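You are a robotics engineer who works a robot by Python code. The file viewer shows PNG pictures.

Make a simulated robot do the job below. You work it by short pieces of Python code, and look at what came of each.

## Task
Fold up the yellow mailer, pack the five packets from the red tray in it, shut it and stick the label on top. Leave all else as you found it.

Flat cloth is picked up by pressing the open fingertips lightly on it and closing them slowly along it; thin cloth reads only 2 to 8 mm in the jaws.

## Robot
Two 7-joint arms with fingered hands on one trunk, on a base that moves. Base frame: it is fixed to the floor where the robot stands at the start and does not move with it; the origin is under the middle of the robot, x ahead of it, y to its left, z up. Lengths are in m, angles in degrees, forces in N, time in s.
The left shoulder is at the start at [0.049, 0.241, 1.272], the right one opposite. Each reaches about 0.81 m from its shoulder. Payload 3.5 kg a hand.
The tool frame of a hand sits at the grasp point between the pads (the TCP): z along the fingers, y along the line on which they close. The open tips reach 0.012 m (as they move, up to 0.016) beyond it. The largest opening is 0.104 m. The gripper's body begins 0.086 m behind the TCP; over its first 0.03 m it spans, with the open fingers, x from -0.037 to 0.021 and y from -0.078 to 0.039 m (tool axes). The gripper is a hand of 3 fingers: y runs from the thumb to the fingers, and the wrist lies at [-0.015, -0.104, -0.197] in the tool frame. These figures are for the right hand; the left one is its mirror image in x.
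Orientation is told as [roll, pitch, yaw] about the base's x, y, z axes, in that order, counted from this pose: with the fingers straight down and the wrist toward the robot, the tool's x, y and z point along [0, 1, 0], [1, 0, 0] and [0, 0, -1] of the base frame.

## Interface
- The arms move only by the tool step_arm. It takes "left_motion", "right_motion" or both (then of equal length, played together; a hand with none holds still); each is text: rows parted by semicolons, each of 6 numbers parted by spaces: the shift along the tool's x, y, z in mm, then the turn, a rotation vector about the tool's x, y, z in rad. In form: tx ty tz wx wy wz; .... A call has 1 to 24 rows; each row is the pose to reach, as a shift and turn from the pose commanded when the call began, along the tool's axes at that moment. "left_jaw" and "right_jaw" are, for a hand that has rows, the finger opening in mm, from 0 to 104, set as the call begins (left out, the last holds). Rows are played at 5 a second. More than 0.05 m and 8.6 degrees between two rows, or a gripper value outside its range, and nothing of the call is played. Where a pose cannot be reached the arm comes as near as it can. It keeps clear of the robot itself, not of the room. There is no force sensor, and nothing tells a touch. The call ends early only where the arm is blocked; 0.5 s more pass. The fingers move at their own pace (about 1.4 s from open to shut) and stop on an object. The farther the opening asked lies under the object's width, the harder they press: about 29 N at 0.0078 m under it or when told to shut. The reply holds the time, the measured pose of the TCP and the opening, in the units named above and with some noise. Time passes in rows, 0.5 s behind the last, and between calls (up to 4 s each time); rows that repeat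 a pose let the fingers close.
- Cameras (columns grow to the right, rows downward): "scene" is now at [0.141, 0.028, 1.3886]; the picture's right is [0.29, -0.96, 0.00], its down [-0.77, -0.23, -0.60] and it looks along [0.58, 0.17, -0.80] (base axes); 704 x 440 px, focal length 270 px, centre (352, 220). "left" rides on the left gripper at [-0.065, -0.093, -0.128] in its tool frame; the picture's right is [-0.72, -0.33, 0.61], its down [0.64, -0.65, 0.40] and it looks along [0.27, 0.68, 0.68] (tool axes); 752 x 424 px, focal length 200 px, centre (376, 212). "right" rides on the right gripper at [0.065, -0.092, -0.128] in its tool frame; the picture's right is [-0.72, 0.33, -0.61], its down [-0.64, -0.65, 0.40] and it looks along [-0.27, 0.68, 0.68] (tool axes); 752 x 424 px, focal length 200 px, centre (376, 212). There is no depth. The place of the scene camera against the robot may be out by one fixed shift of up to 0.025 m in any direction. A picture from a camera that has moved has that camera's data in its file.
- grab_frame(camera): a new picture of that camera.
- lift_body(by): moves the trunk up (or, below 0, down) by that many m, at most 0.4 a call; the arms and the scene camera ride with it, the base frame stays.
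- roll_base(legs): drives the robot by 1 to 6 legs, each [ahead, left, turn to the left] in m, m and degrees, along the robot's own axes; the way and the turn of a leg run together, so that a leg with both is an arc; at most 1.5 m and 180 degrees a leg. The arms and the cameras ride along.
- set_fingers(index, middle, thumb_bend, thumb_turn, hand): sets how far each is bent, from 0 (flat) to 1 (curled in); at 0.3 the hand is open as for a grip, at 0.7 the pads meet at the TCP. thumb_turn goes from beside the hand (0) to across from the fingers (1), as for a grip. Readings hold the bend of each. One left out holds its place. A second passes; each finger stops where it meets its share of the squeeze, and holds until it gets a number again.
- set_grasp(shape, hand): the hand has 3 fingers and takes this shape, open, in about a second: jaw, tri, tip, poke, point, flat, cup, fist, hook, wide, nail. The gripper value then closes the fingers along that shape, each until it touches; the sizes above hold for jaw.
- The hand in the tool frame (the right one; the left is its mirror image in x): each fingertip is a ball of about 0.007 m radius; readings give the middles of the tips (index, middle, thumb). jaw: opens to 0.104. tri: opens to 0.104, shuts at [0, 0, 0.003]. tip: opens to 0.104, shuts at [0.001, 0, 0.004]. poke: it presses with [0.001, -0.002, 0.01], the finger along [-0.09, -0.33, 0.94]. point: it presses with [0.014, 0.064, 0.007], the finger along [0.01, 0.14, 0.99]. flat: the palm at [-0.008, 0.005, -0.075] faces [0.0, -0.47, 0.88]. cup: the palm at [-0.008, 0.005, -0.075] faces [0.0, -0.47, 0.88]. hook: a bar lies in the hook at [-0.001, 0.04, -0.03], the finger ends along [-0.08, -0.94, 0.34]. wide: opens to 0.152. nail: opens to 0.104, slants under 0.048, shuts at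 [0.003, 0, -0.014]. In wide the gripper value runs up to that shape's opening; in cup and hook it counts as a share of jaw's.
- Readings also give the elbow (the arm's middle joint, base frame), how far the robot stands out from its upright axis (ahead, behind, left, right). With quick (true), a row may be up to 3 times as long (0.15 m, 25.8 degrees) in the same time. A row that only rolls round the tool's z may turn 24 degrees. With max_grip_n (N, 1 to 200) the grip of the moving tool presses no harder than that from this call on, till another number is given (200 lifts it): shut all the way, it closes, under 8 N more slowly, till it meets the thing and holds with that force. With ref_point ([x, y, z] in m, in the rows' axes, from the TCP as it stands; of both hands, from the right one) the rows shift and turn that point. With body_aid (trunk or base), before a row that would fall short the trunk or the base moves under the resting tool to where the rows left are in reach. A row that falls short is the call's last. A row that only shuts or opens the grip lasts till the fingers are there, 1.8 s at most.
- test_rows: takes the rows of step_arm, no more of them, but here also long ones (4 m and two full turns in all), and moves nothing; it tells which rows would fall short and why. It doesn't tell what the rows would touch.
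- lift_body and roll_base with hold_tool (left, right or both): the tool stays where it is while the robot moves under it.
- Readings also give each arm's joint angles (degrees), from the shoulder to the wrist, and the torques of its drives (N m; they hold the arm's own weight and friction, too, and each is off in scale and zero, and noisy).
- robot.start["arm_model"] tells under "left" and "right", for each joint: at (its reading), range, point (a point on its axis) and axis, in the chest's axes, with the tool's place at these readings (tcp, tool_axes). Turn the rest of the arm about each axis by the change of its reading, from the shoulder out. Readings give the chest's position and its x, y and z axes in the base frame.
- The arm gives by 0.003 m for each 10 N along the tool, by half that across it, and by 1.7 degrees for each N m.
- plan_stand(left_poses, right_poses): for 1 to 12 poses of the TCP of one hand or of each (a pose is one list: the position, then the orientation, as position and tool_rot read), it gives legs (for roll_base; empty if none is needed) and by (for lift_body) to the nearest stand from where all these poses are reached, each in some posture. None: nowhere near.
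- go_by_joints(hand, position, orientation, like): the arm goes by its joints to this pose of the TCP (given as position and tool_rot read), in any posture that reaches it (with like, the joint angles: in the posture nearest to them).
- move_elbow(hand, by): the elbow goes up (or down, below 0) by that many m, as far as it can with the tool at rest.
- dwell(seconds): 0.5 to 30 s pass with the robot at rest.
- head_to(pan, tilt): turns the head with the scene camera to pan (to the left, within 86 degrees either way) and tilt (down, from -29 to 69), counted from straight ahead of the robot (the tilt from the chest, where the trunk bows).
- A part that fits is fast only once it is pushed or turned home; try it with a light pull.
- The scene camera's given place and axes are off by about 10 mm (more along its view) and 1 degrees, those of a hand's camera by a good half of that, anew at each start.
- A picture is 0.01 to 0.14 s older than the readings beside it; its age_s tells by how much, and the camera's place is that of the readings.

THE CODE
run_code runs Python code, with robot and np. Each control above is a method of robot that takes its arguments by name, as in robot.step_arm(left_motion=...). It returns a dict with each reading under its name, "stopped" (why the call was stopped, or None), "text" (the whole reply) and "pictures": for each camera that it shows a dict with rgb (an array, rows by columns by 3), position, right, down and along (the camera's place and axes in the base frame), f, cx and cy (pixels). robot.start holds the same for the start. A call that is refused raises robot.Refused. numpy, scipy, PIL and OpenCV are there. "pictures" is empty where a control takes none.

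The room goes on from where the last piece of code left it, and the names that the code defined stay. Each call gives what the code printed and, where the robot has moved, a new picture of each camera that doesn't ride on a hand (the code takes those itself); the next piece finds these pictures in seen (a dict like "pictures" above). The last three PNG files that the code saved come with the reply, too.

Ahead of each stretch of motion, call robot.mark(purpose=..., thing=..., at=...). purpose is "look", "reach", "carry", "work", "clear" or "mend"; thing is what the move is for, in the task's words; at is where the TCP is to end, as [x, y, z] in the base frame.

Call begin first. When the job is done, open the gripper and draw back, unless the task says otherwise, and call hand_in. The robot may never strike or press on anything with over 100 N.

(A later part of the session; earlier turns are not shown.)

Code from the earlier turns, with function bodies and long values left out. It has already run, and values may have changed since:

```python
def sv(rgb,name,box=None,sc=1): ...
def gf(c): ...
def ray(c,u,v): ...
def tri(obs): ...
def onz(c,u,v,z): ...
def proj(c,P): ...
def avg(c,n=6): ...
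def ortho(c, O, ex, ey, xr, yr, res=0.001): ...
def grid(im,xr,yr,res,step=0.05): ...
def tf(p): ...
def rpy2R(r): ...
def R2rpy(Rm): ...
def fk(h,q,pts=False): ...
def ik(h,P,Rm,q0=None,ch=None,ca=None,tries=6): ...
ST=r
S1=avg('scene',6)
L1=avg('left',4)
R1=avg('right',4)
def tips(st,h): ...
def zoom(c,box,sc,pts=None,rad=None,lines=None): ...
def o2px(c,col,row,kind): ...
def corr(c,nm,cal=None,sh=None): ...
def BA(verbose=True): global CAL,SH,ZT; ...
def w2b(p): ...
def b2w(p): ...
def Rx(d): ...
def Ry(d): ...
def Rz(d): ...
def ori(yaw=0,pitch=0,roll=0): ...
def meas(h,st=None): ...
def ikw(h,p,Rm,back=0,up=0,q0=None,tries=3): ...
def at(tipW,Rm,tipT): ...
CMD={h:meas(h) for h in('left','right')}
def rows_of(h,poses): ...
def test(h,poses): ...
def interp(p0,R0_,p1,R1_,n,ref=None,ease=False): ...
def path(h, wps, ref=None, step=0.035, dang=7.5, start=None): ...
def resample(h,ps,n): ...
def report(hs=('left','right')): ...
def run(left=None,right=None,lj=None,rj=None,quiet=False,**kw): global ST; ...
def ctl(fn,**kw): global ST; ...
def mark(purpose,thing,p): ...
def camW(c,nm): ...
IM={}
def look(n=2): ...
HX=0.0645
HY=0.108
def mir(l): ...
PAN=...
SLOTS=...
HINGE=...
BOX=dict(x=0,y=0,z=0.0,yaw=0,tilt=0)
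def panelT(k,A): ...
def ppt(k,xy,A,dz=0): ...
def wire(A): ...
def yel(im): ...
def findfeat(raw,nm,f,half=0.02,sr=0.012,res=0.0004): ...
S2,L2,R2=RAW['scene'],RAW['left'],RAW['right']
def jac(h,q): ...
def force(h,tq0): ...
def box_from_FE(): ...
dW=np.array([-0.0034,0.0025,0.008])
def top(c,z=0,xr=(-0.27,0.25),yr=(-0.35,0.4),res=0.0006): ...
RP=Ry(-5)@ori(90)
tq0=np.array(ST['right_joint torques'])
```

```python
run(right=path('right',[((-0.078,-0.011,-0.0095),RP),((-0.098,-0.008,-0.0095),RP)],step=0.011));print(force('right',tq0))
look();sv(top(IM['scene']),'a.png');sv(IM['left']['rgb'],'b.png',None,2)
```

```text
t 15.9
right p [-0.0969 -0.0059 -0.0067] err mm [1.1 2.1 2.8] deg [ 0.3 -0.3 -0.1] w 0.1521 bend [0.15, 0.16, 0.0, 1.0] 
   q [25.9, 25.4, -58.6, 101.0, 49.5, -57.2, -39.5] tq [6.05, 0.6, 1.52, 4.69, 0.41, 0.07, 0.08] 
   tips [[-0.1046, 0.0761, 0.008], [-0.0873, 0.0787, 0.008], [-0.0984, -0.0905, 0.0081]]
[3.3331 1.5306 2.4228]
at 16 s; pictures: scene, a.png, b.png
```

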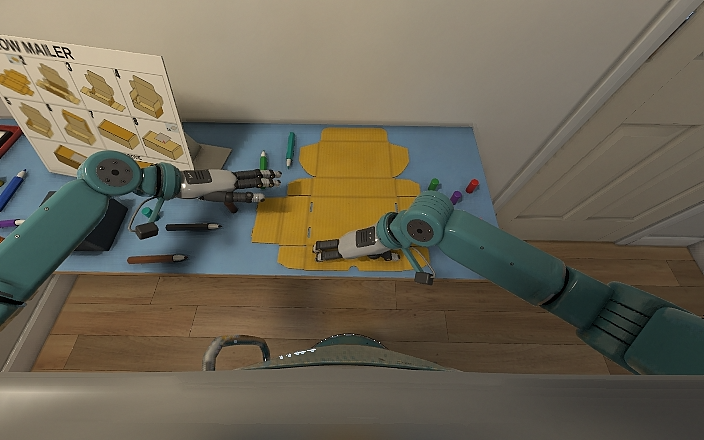

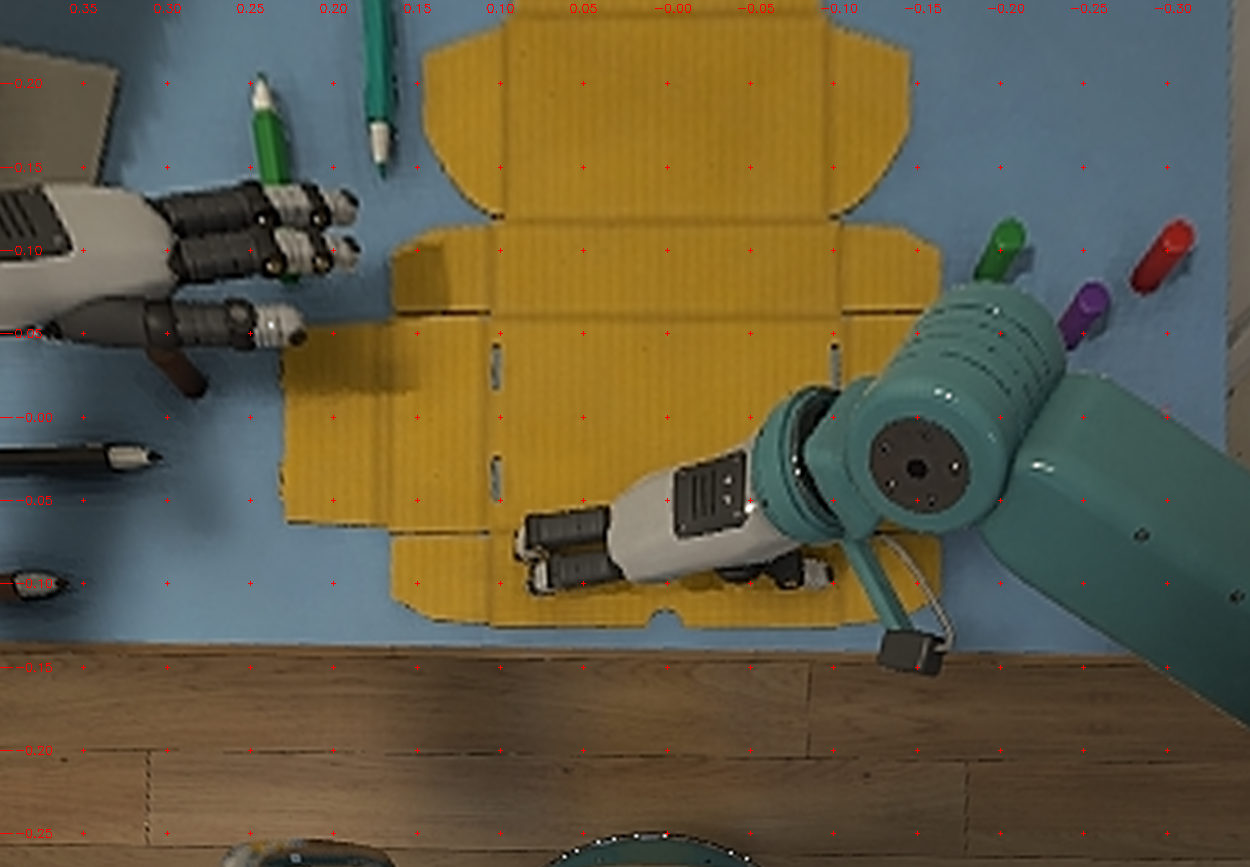

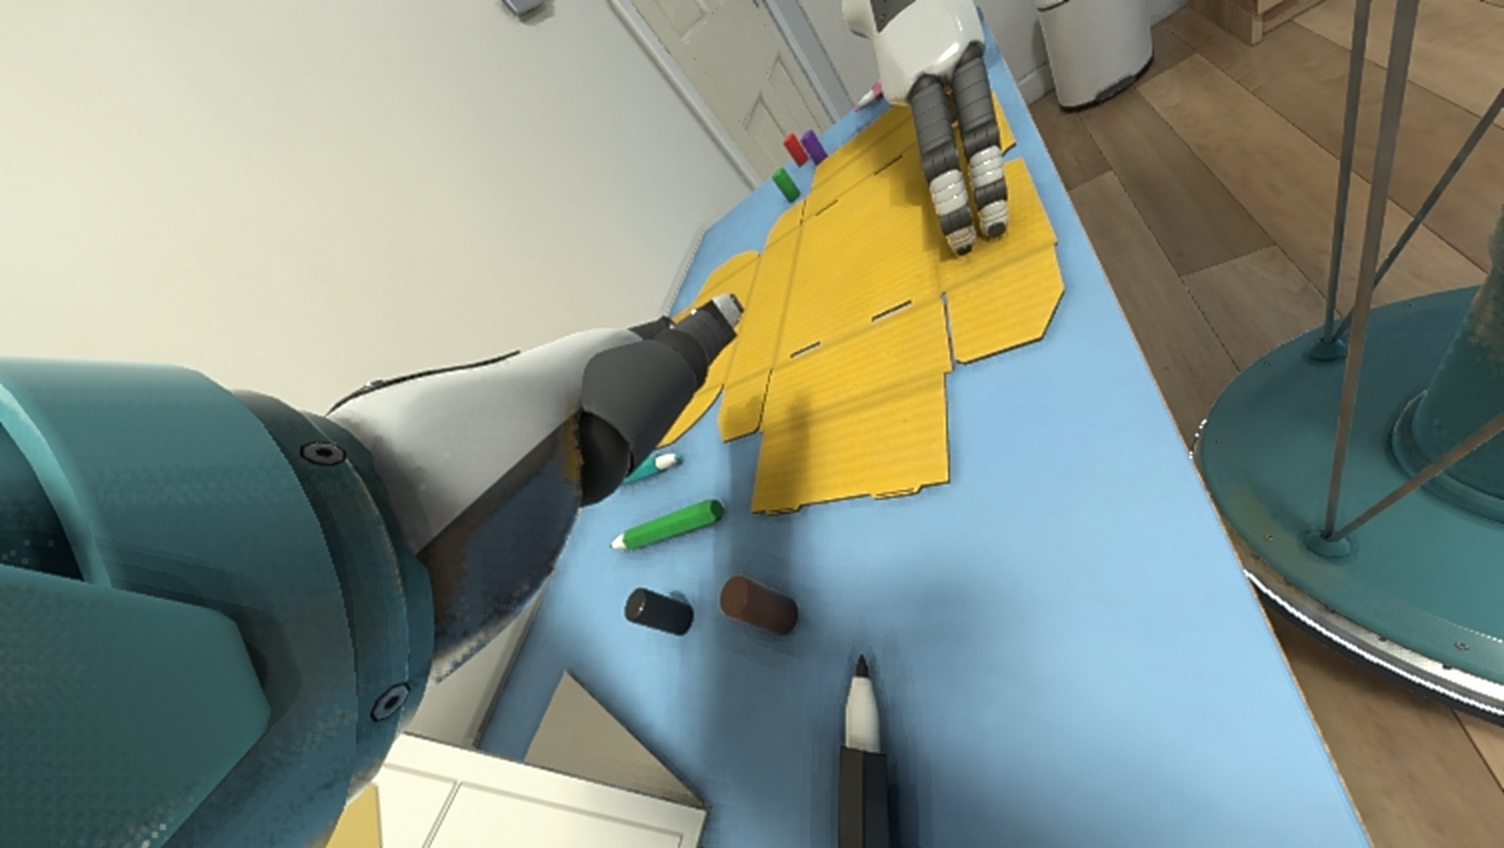

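```python
S1w=camW(S1,'scene');L2w=camW(L2,'left');R2w=camW(R2,'right');L1w=camW(L1,'left');R1w=camW(R1,'right')
print('sheet top right',tri([(S1w,161,55.5),(L1w,402/2,216/2),(R2w,1262/2,236/2)]))
print('sheet bottom right',onz(L2w,709/2,805/2,-0.0015),onz(R2w,903/2,303/2,-0.0015))
print('brown cap top',tri([(L2w,743/2,597/2),(L1w,738/2,449/2)]),'black',onz(L2w,641/2,604/2,0.033))
print('purple base',onz(S1w,220+1047/4.5,100+462/4.5,-0.0015),'green',onz(S1w,220+953/4.5,100+407/4.5,-0.0015))
print('table edge',onz(S1w,280,275.5,-0.0015),onz(S1w,480,278.5,-0.0015),onz(L2w,1250/2,572/2,-0.0015),onz(R2w,500/2,495/2,-0.0015))
BOX.update(x=-0.002,y=0.001)
sv(zoom(IM['left'],(300,0,620,300),4,lines=wire(BOX)),'a.png');sv(zoom(IM['scene'],(230,110,520,290),5,lines=wire(BOX)),'b.png')
print(ST['left_fingertips'])
```

```text
sheet top right (array([0.1685, 0.3379, 0.2745]), [1.3, 1.3, 1.1])
sheet bottom right [ 0.0471  0.3616 -0.0015] [ 0.0634  0.4167 -0.0015]
brown cap top (array([0.02  , 0.2862, 0.0304]), [1.6, 1.6]) black [0.0897 0.2912 0.033 ]
purple base [ 0.0474 -0.2399 -0.0015] green [ 0.0826 -0.1936 -0.0015]
table edge [-0.1371  0.1563 -0.0015] [-0.1401 -0.266  -0.0015] [-0.1345  0.2707 -0.0015] [-0.1348 -0.0809 -0.0015]
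[[-0.0105, 0.096, -0.0251], [0.0109, 0.1061, -0.0202], [-0.0406, 0.0561, -0.047]]
at 16 s; pictures: a.png, b.png
```

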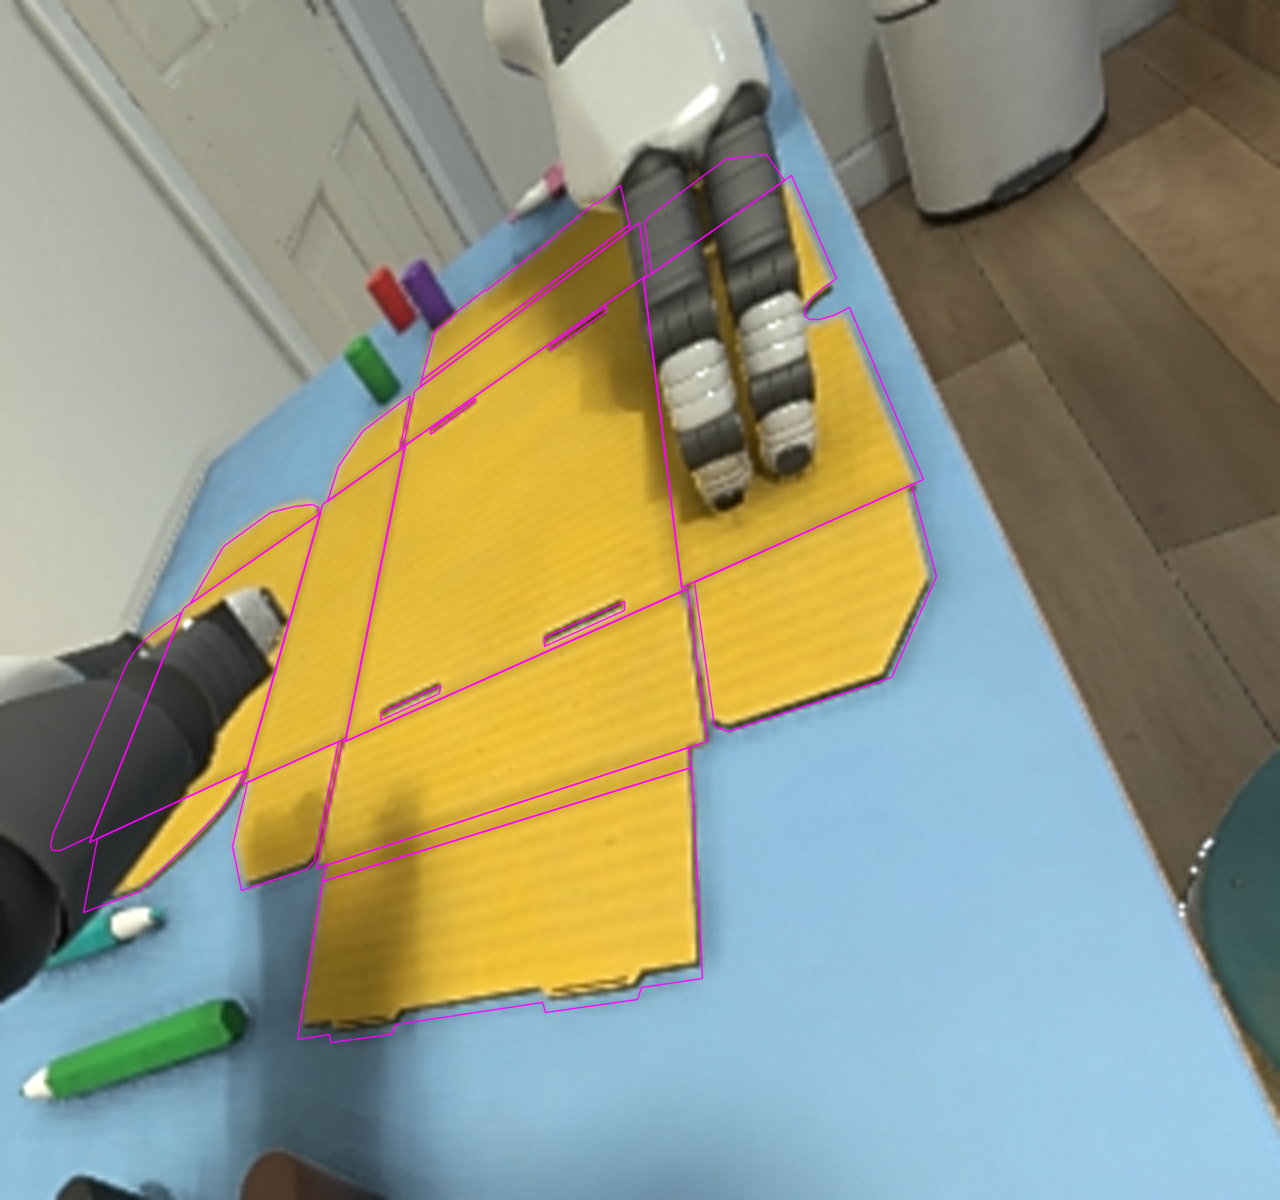

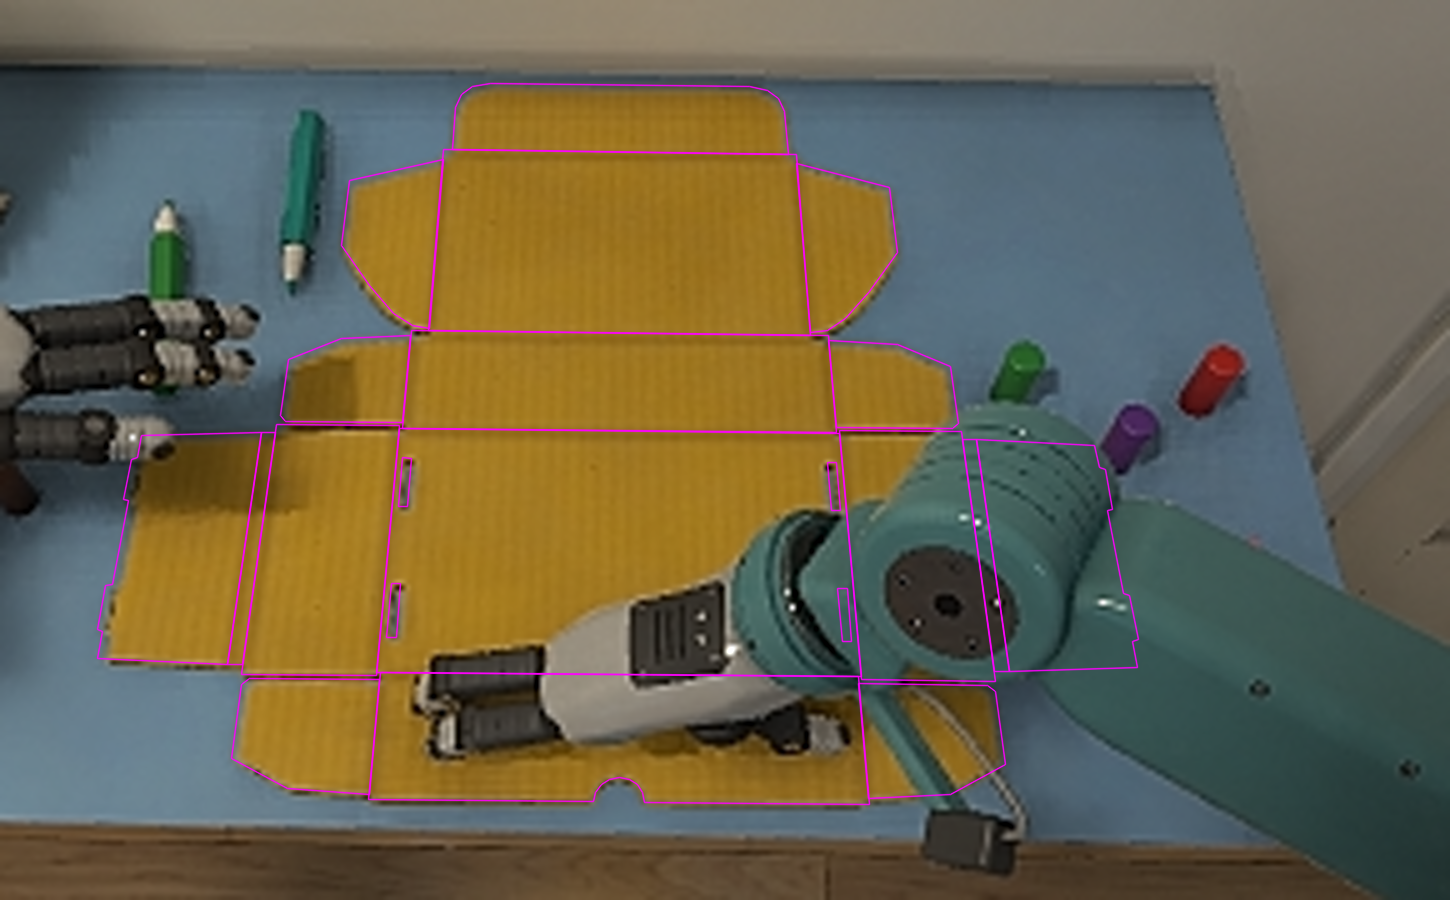

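```python
SC=0.989
PAN={k:[(x*SC,y*SC) for x,y in v] for k,v in PAN.items()};SLOTS=[[(x*SC,y*SC) for x,y in v] for v in SLOTS]
HINGE={k:(v[0],(v[1][0]*SC,v[1][1]*SC),v[2]) for k,v in HINGE.items()};HX*=SC;HY*=SC
LI=np.array([-0.0105,0.096,-0.0251]);LM=np.array([0.0109,0.1061,-0.0202]);LT=np.array([-0.0406,0.0561,-0.047])
RL=ori(-62,6,19);print(RL@(LM-LI),RL@(LT-LI),RL@(np.array([0.015,-0.104,-0.197])-LI))
mark('reach','yellow mailer',at((0.126,0.133,0.006),RL,LI))
pp=path('left',[((0.122,0.137,0.035),RL),((0.126,0.133,0.014),RL,0.012)],ref=LI)
test('left',pp)
run(left=pp);tqL=np.array(ST['left_joint torques'])
look();sv(zoom(IM['scene'],(230,110,430,250),7,b2w(tips(ST,'left')),0.007,lines=wire(BOX)),'a.png');sv(zoom(IM['left'],(280,80,500,260),6,b2w(tips(ST,'left')),0.007),'b.png')
```

```text
[0.0241 0.0012 0.0013] [-0.0495  0.0173  0.015 ] [-0.1131  0.1449  0.1908]
every row is in reach
left fingertips at the last pose, as now bent (base frame): [[0.713, 0.243, 0.817], [0.736, 0.251, 0.818], [0.661, 0.245, 0.832]]
t 17.6
left p [0.0958 0.2265 0.0028] err mm [-0.3 -1.1 -1. ] deg [-0.1  0.2 -0.2] w 0.0957 bend [0.0, 0.0, 0.7, 0.0] 
   q [30.5, 29.1, -36.2, 81.0, 45.3, -53.5, -46.7] tq [7.43, 2.77, 4.81, 5.0, 0.28, 0.45, 0.1] 
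   tips [[0.1254, 0.1318, 0.013], [0.1495, 0.1329, 0.0142], [0.076, 0.1493, 0.0282]]
at 18 s; pictures: scene, a.png, b.png
```

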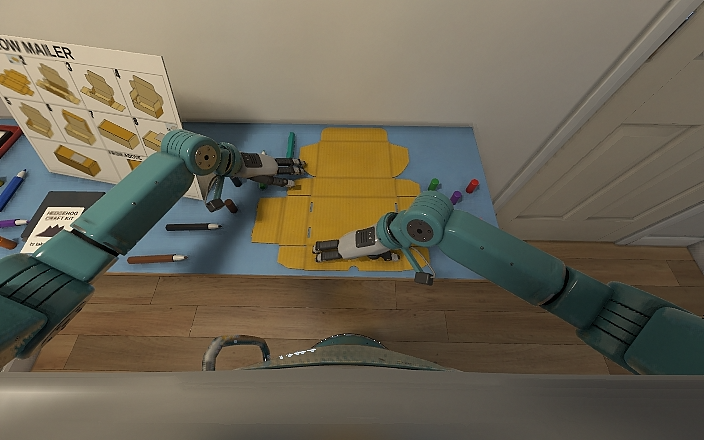

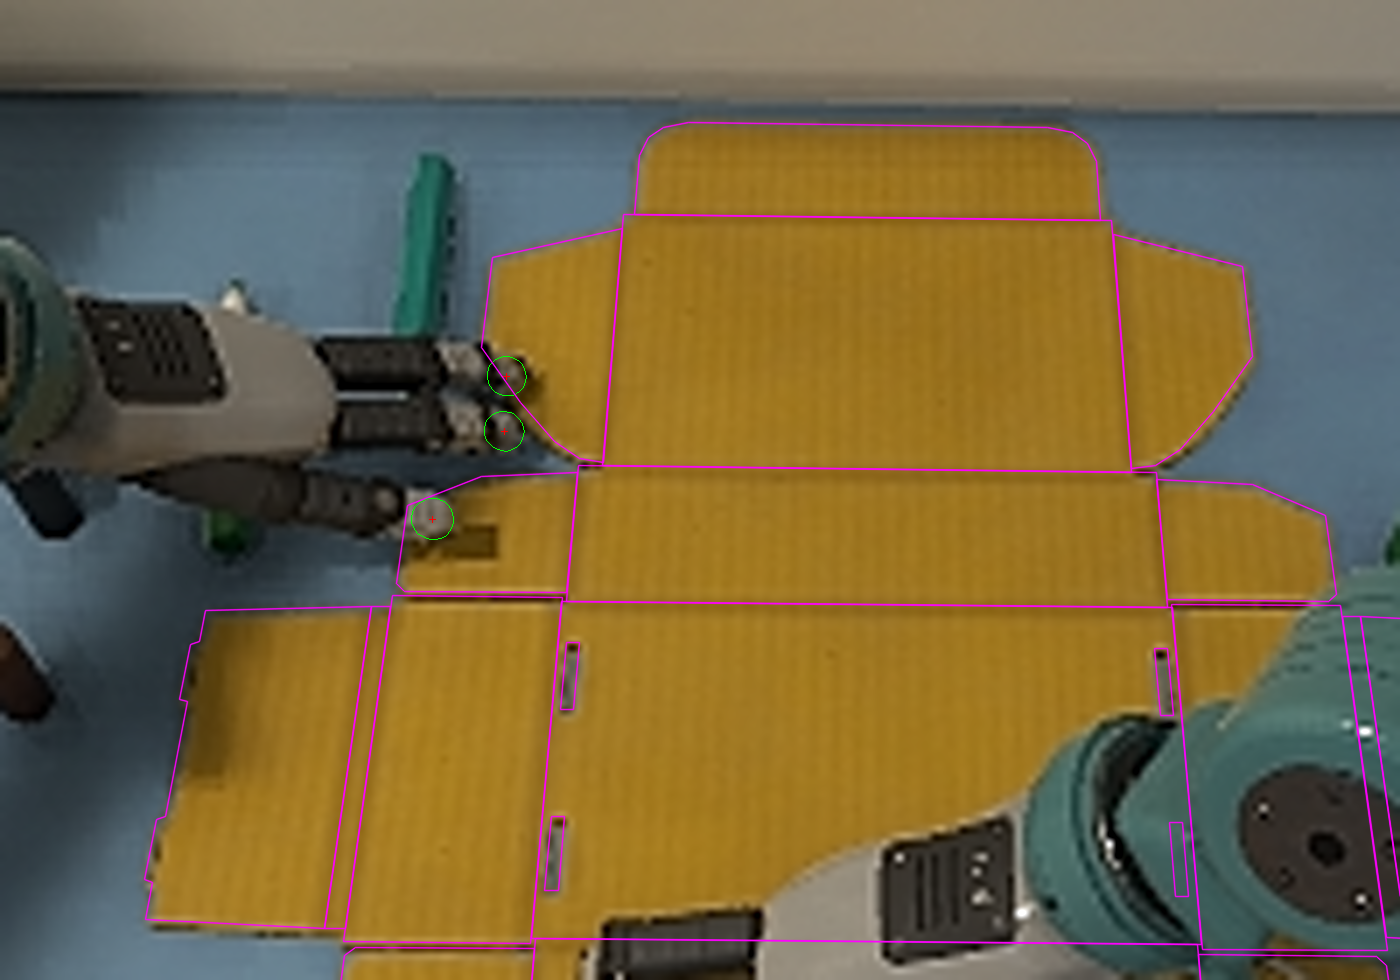

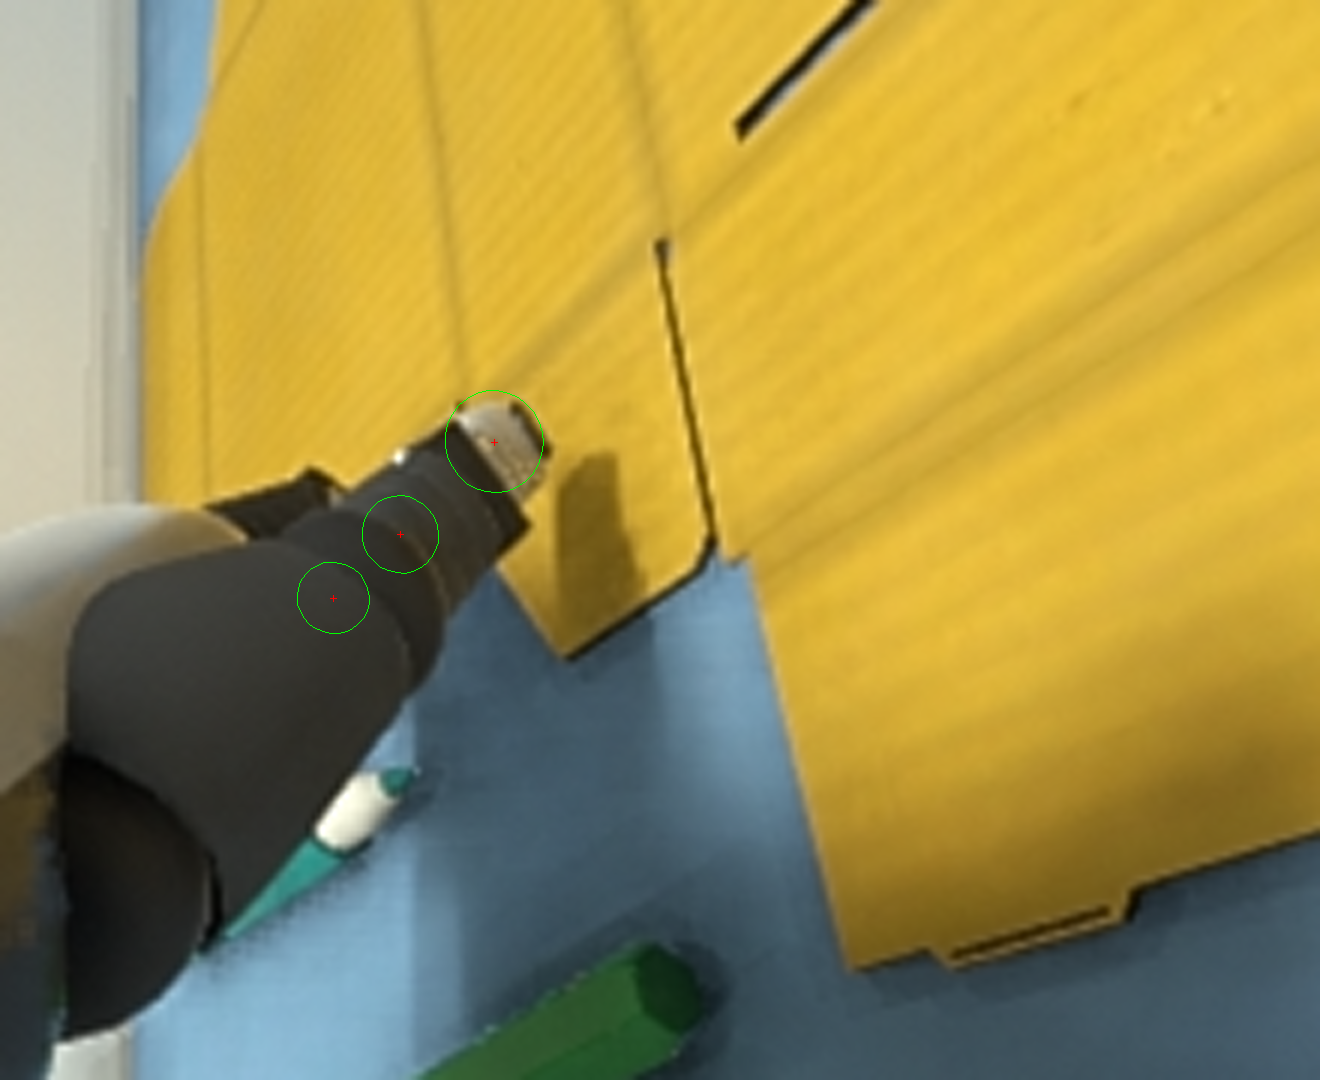

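```python
mark('work','yellow mailer',at((0.02,0.141,0.004),RL,LI))
run(left=path('left',[((0.127,0.138,0.0035),RL,0.006)],ref=LI));print(force('left',tqL))
pl=path('left',[((0.109,0.141,0.0035),RL),((0.091,0.142,0.0035),RL)],ref=LI,step=0.009)
pr=[(np.array([-0.099,-0.008,-0.0085]),RP),(np.array([-0.108,-0.005,-0.0085]),RP),(np.array([-0.117,-0.004,-0.008]),RP),(np.array([-0.126,-0.004,-0.008]),RP)]
print(len(pl));run(left=pl,right=pr);print(force('left',tqL))
look();sv(top(IM['scene']),'a.png');sv(IM['left']['rgb'],'b.png',None,2)
```

```text
t 18.5
left p [ 0.0966  0.2315 -0.0056] err mm [-0.5 -1.1  1.1] deg [-0.4  0.  -0.2] w 0.0957 bend [0.0, 0.0, 0.7, 0.0] 
   q [30.3, 29.0, -36.2, 78.9, 46.4, -51.8, -48.6] tq [7.18, 3.0, 4.68, 4.91, 0.29, 0.4, 0.07] 
   tips [[0.1262, 0.1368, 0.0051], [0.1514, 0.1371, 0.0061], [0.0767, 0.1544, 0.0201]]
[ 0.5594 -0.2954 -0.0357]
6
t 20.2
left p [ 0.0603  0.2366 -0.0048] err mm [-0.8 -0.   1.9] deg [-0.4  0.1  0.1] w 0.0 bend [0.0, 0.0, 0.7, 0.0] 
   q [23.9, 33.2, -35.0, 88.4, 44.1, -52.0, -43.9] tq [6.12, 2.95, 3.3, 4.29, 0.53, 0.08, -0.05] 
   tips [[0.0901, 0.1393, 0.0056], [0.1143, 0.1437, 0.0056], [0.0409, 0.1594, 0.021]]
right p [-0.1236 -0.0031 -0.0064] err mm [2.4 0.9 1.6] deg [ 0.5 -0.2 -0. ] w 0.1519 bend [0.15, 0.16, 0.0, 1.0] 
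   q [22.8, 26.5, -59.6, 105.5, 45.5, -57.3, -36.3] tq [6.21, 0.75, 1.92, 4.67, 0.17, 0.24, 0.05] 
   tips [[-0.1313, 0.0785, 0.0089], [-0.1141, 0.0812, 0.0094], [-0.1249, -0.0858, 0.0076]]
[1.2823 0.1557 2.2616]
at 20 s; pictures: scene, a.png, b.png
```

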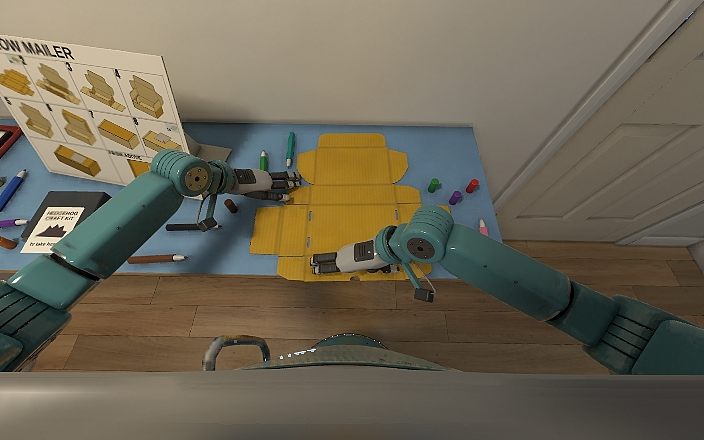

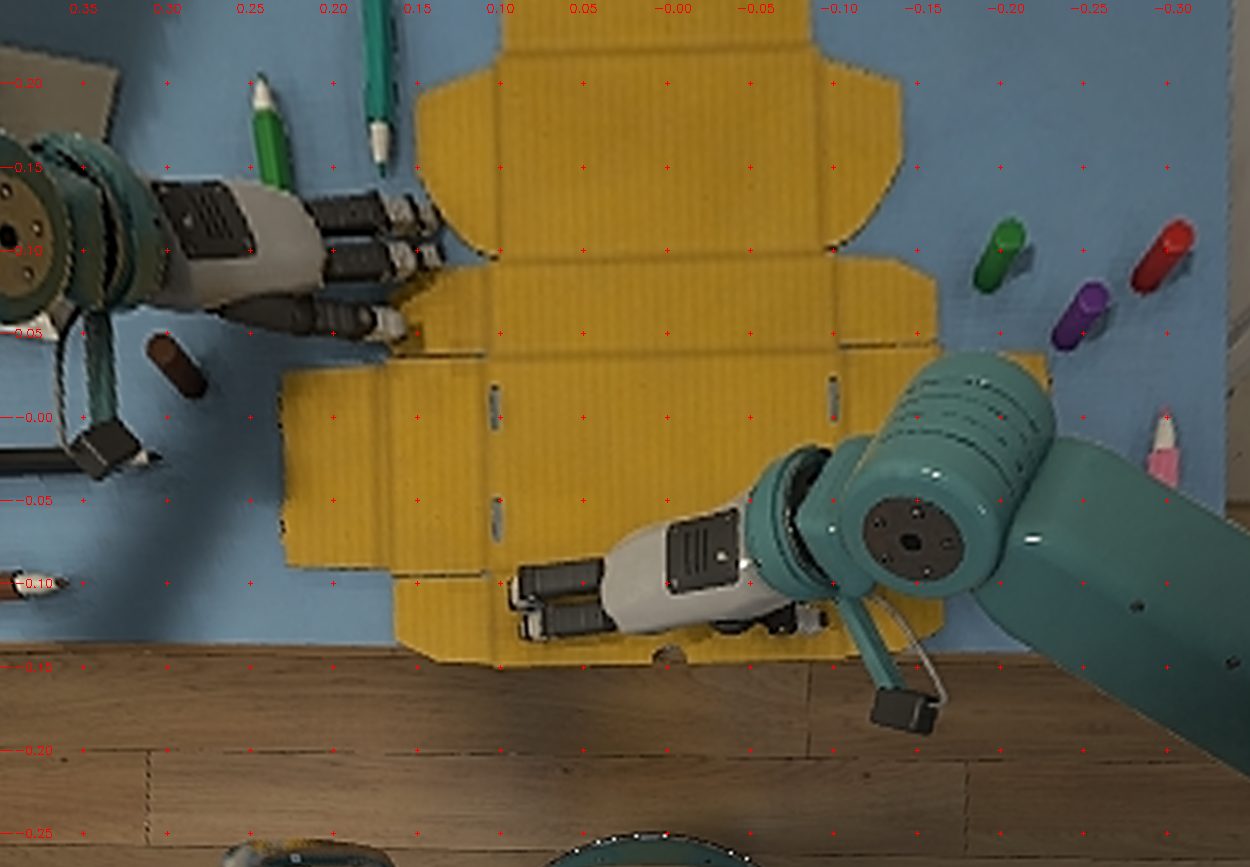

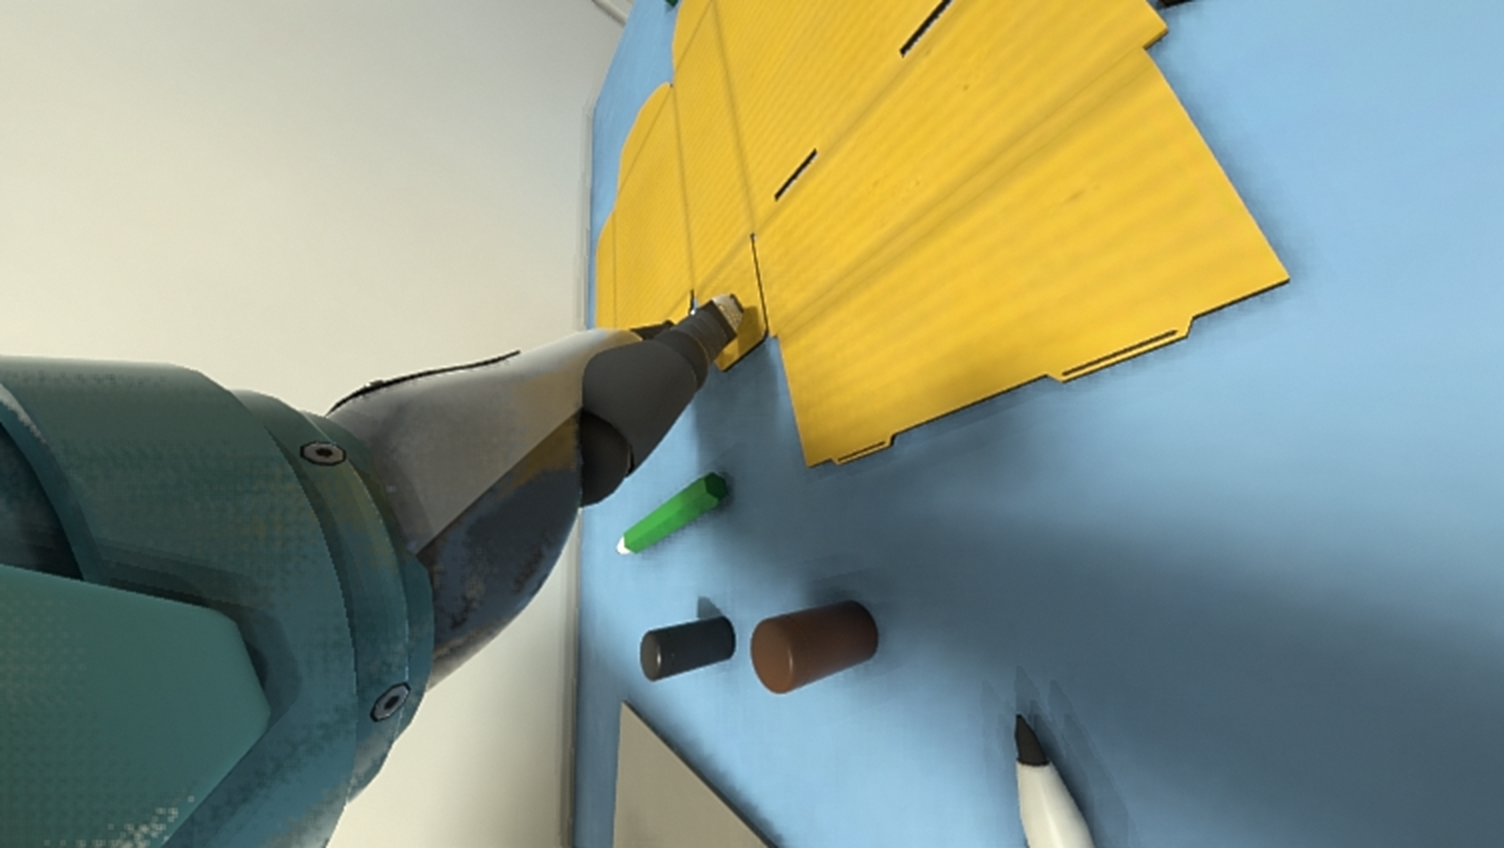

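```python
pl=path('left',[((0.016,0.143,0.0035),RL)],ref=LI,step=0.0125)
pr=path('right',[((-0.150,0.001,-0.008),RP),((-0.198,0.006,-0.008),RP)],step=0.0125)
run(left=pl,right=pr);print(force('left',tqL))
look();sv(top(IM['scene']),'a.png');sv(IM['left']['rgb'],'b.png',None,2);sv(IM['right']['rgb'],'c.png',None,2)
```

```text
t 22.1
left p [-0.0139  0.2385 -0.0053] err mm [-0.1  0.8  1.4] deg [-0.6  0.1  0. ] w 0.0963 bend [0.0, 0.0, 0.7, 0.0] 
   q [10.6, 40.3, -32.7, 105.1, 38.1, -51.1, -35.5] tq [4.0, 4.29, 3.38, 3.81, 0.32, 0.07, -0.04] 
   tips [[0.015, 0.1429, 0.0049], [0.0399, 0.1456, 0.0055], [-0.0335, 0.1614, 0.0208]]
right p [-0.1964  0.0049 -0.0071] err mm [ 1.6 -1.1  0.9] deg [ 0.2 -0.1 -0. ] w 0.1519 bend [0.15, 0.16, 0.0, 1.0] 
   q [13.9, 28.0, -62.7, 115.5, 32.9, -58.3, -28.4] tq [4.98, -0.62, 1.4, 5.63, 0.22, 0.45, 0.06] 
   tips [[-0.2037, 0.0867, 0.007], [-0.1861, 0.0866, 0.0067], [-0.1977, -0.0792, 0.0076]]
[ 5.3365 -2.428   1.4168]
at 22 s; pictures: scene, a.png, b.png, c.png
```

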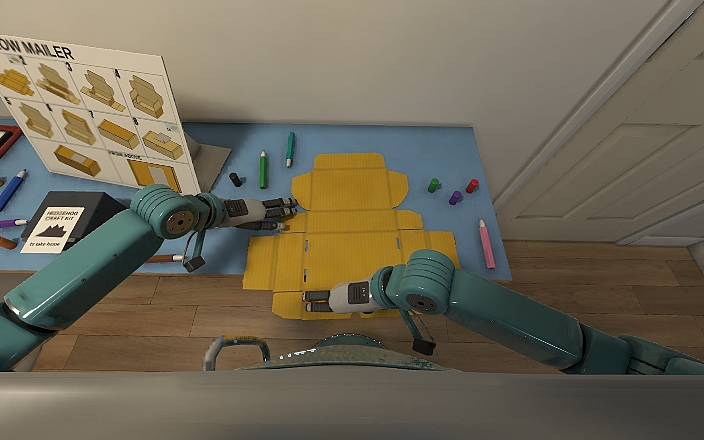

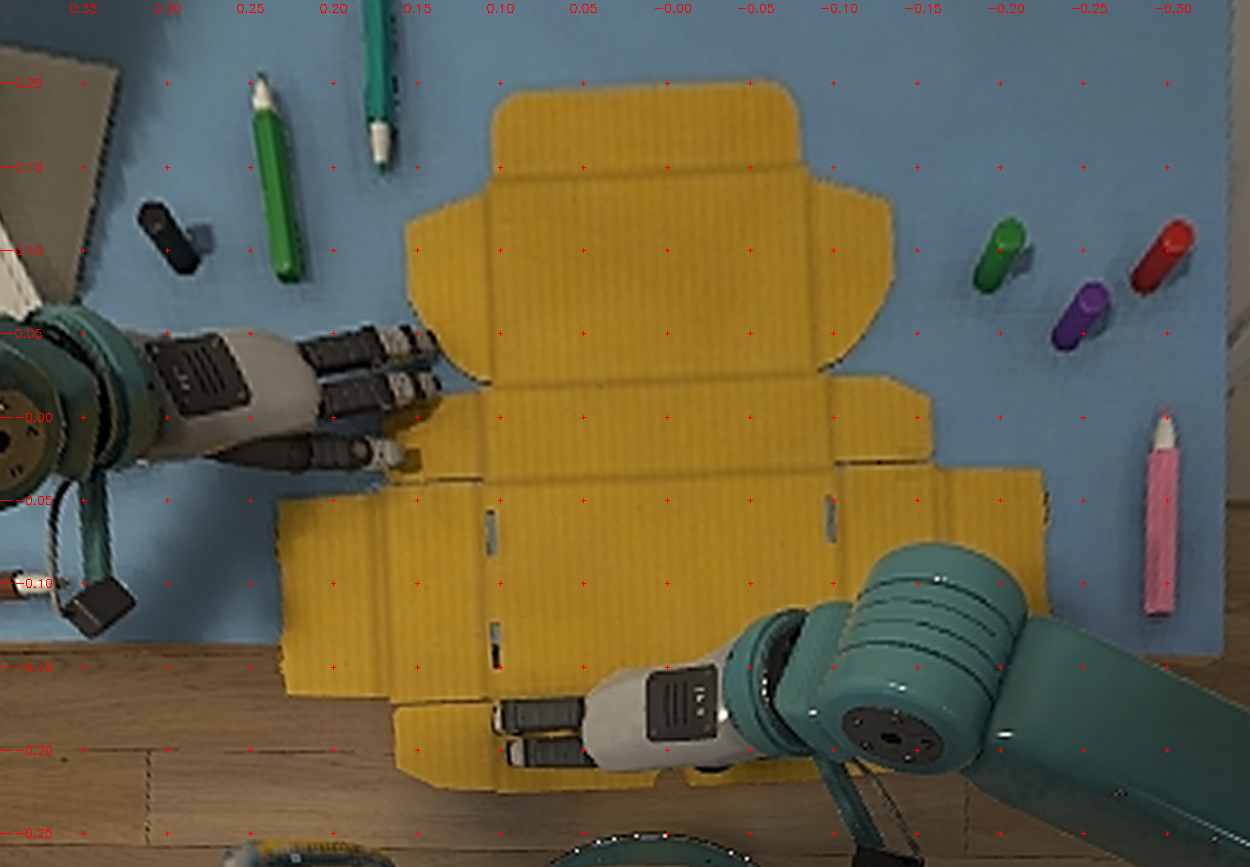

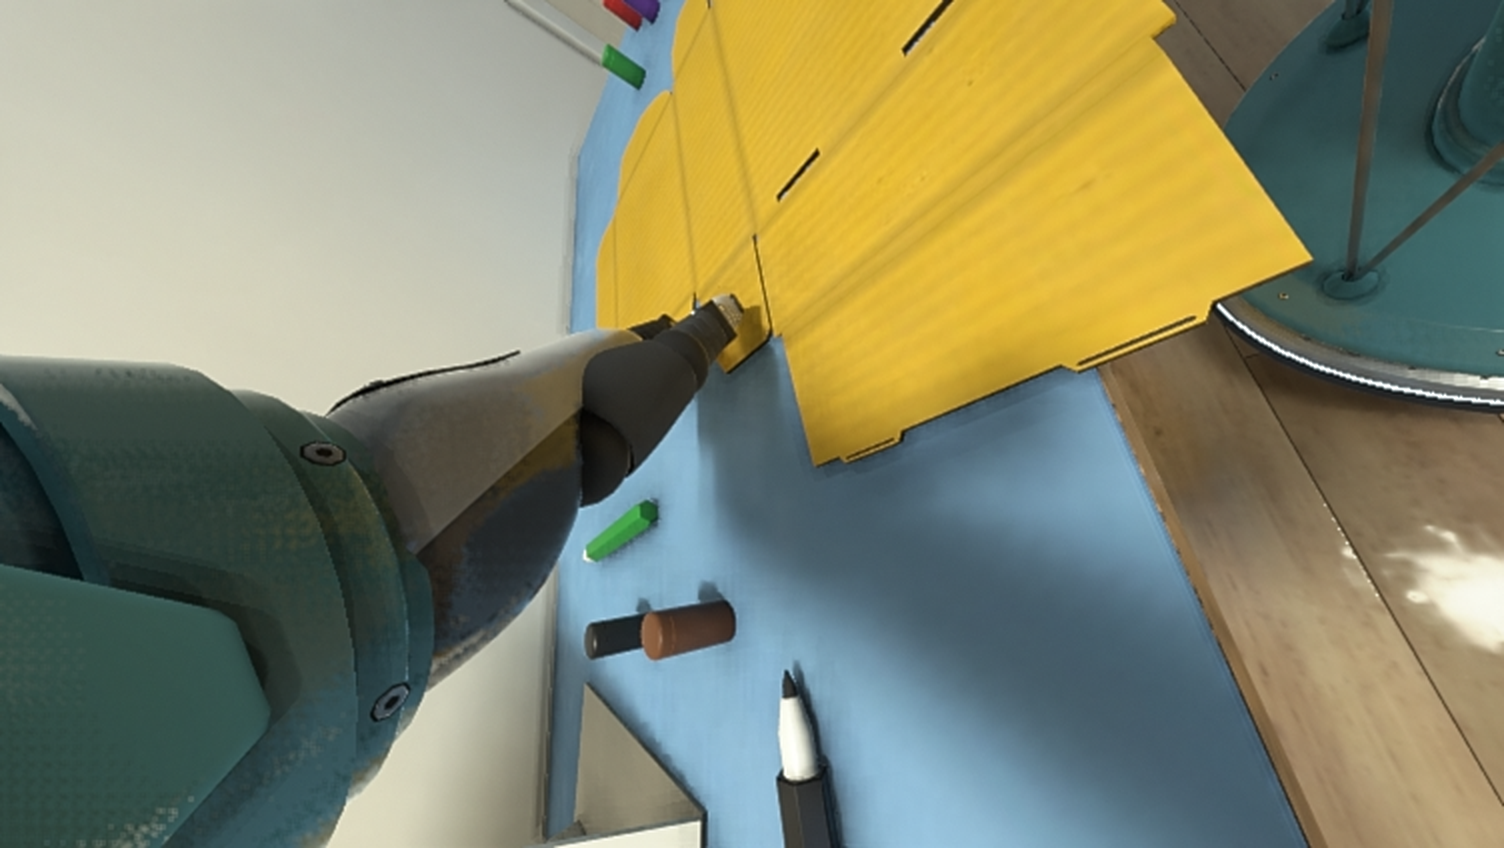

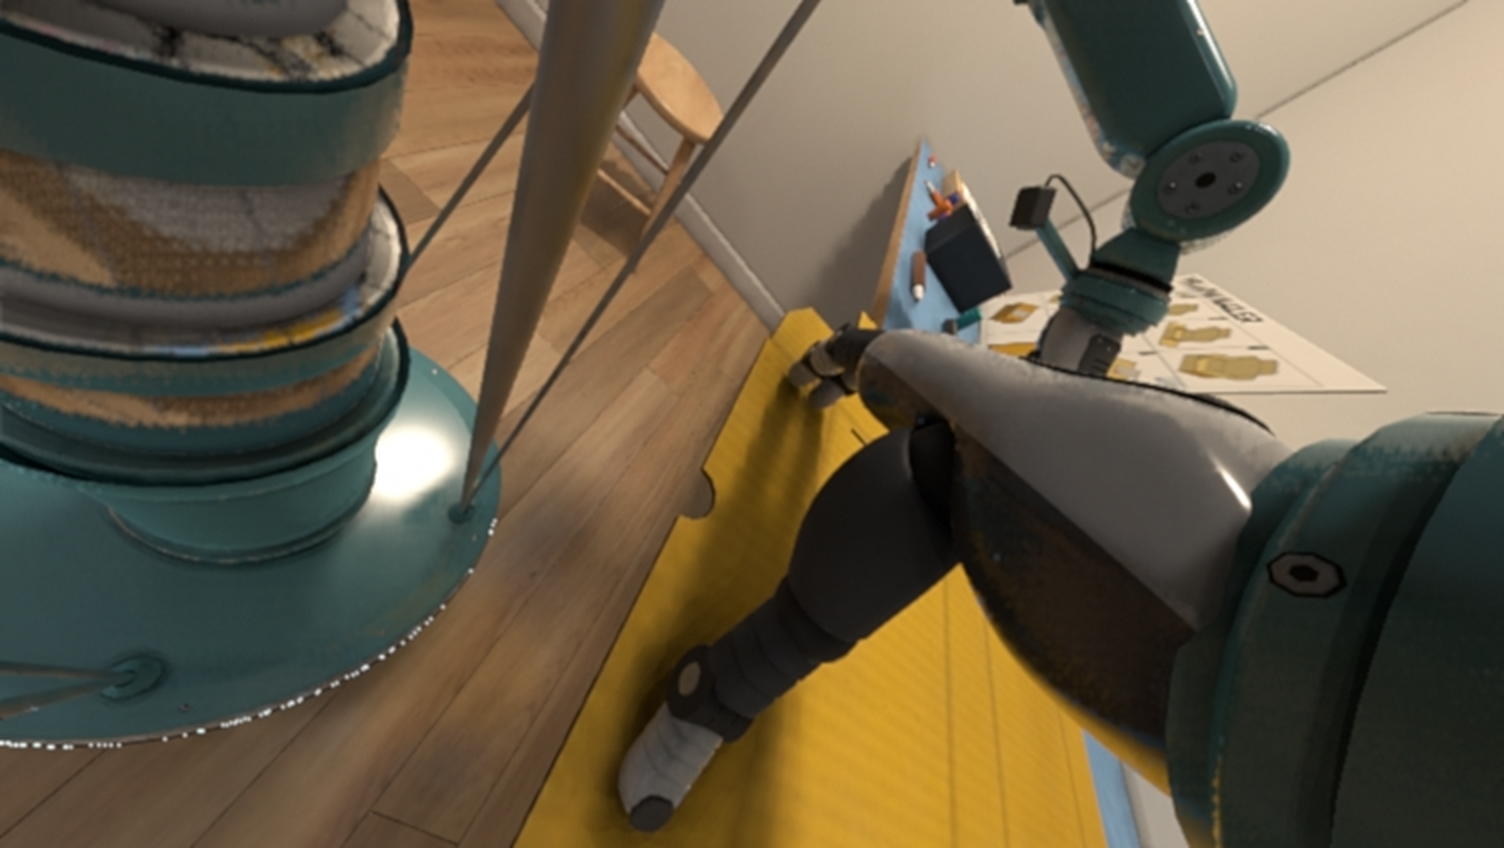

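```python
mark('reach','yellow mailer lid',at((0.07,0.175,0.012),ori(-68,-9,6),LI))
RD_=ori(-68,-9,6);print(RD_@(LM-LI))
run(left=path('left',[((0.03,0.152,0.016),ori(-64,1,15)),((0.066,0.176,0.012),RD_)],ref=LI,step=0.02),quiet=True)
ctl('set_fingers',thumb_bend=0.15,thumb_turn=0.0,hand='left')
mark('work','yellow mailer',(-0.197,0.006,-0.021))
run(right=path('right',[((-0.197,0.006,-0.021),RP)],step=0.005));report(['left']);print(ST['left_fingertips'])
look();sv(zoom(IM['scene'],(200,110,520,340),4),'a.png');sv(IM['left']['rgb'],'b.png',None,2);sv(IM['right']['rgb'],'c.png',None,2)
```

```text
[ 0.0241 -0.0015 -0.001 ]
t 25.9
right p [-0.1962  0.0069 -0.0212] err mm [ 0.8  0.9 -0.2] deg [ 0.3 -0.1 -0. ] w 0.1519 bend [0.15, 0.15, 0.0, 1.0] 
   q [13.6, 27.5, -63.2, 112.5, 33.0, -55.8, -29.8] tq [4.19, -0.19, 1.34, 5.64, 0.11, 0.39, 0.1] 
   tips [[-0.2035, 0.0888, -0.007], [-0.1866, 0.0907, -0.0058], [-0.1974, -0.0772, -0.0067]]
left p [ 0.0444  0.2645 -0.0264] err mm [ 0.4 -0.8  0.2] deg [-0.3  0.1  0.1] w 0.1607 bend [0.04, 0.0, 0.19, 0.01] 
   q [25.0, 36.7, -31.4, 70.0, 88.4, -51.9, -80.2] tq [6.65, 4.82, 4.79, 3.99, 0.67, 0.13, 0.09] 
   tips [[0.0646, 0.1793, 0.0045], [0.0904, 0.1739, 0.0099], [-0.0826, 0.2683, 0.0405]]
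[[-0.0116, 0.0904, -0.0179], [0.0104, 0.1058, -0.0187], [-0.1082, -0.0399, -0.0856]]
at 26 s; pictures: scene, a.png, b.png, c.png
```

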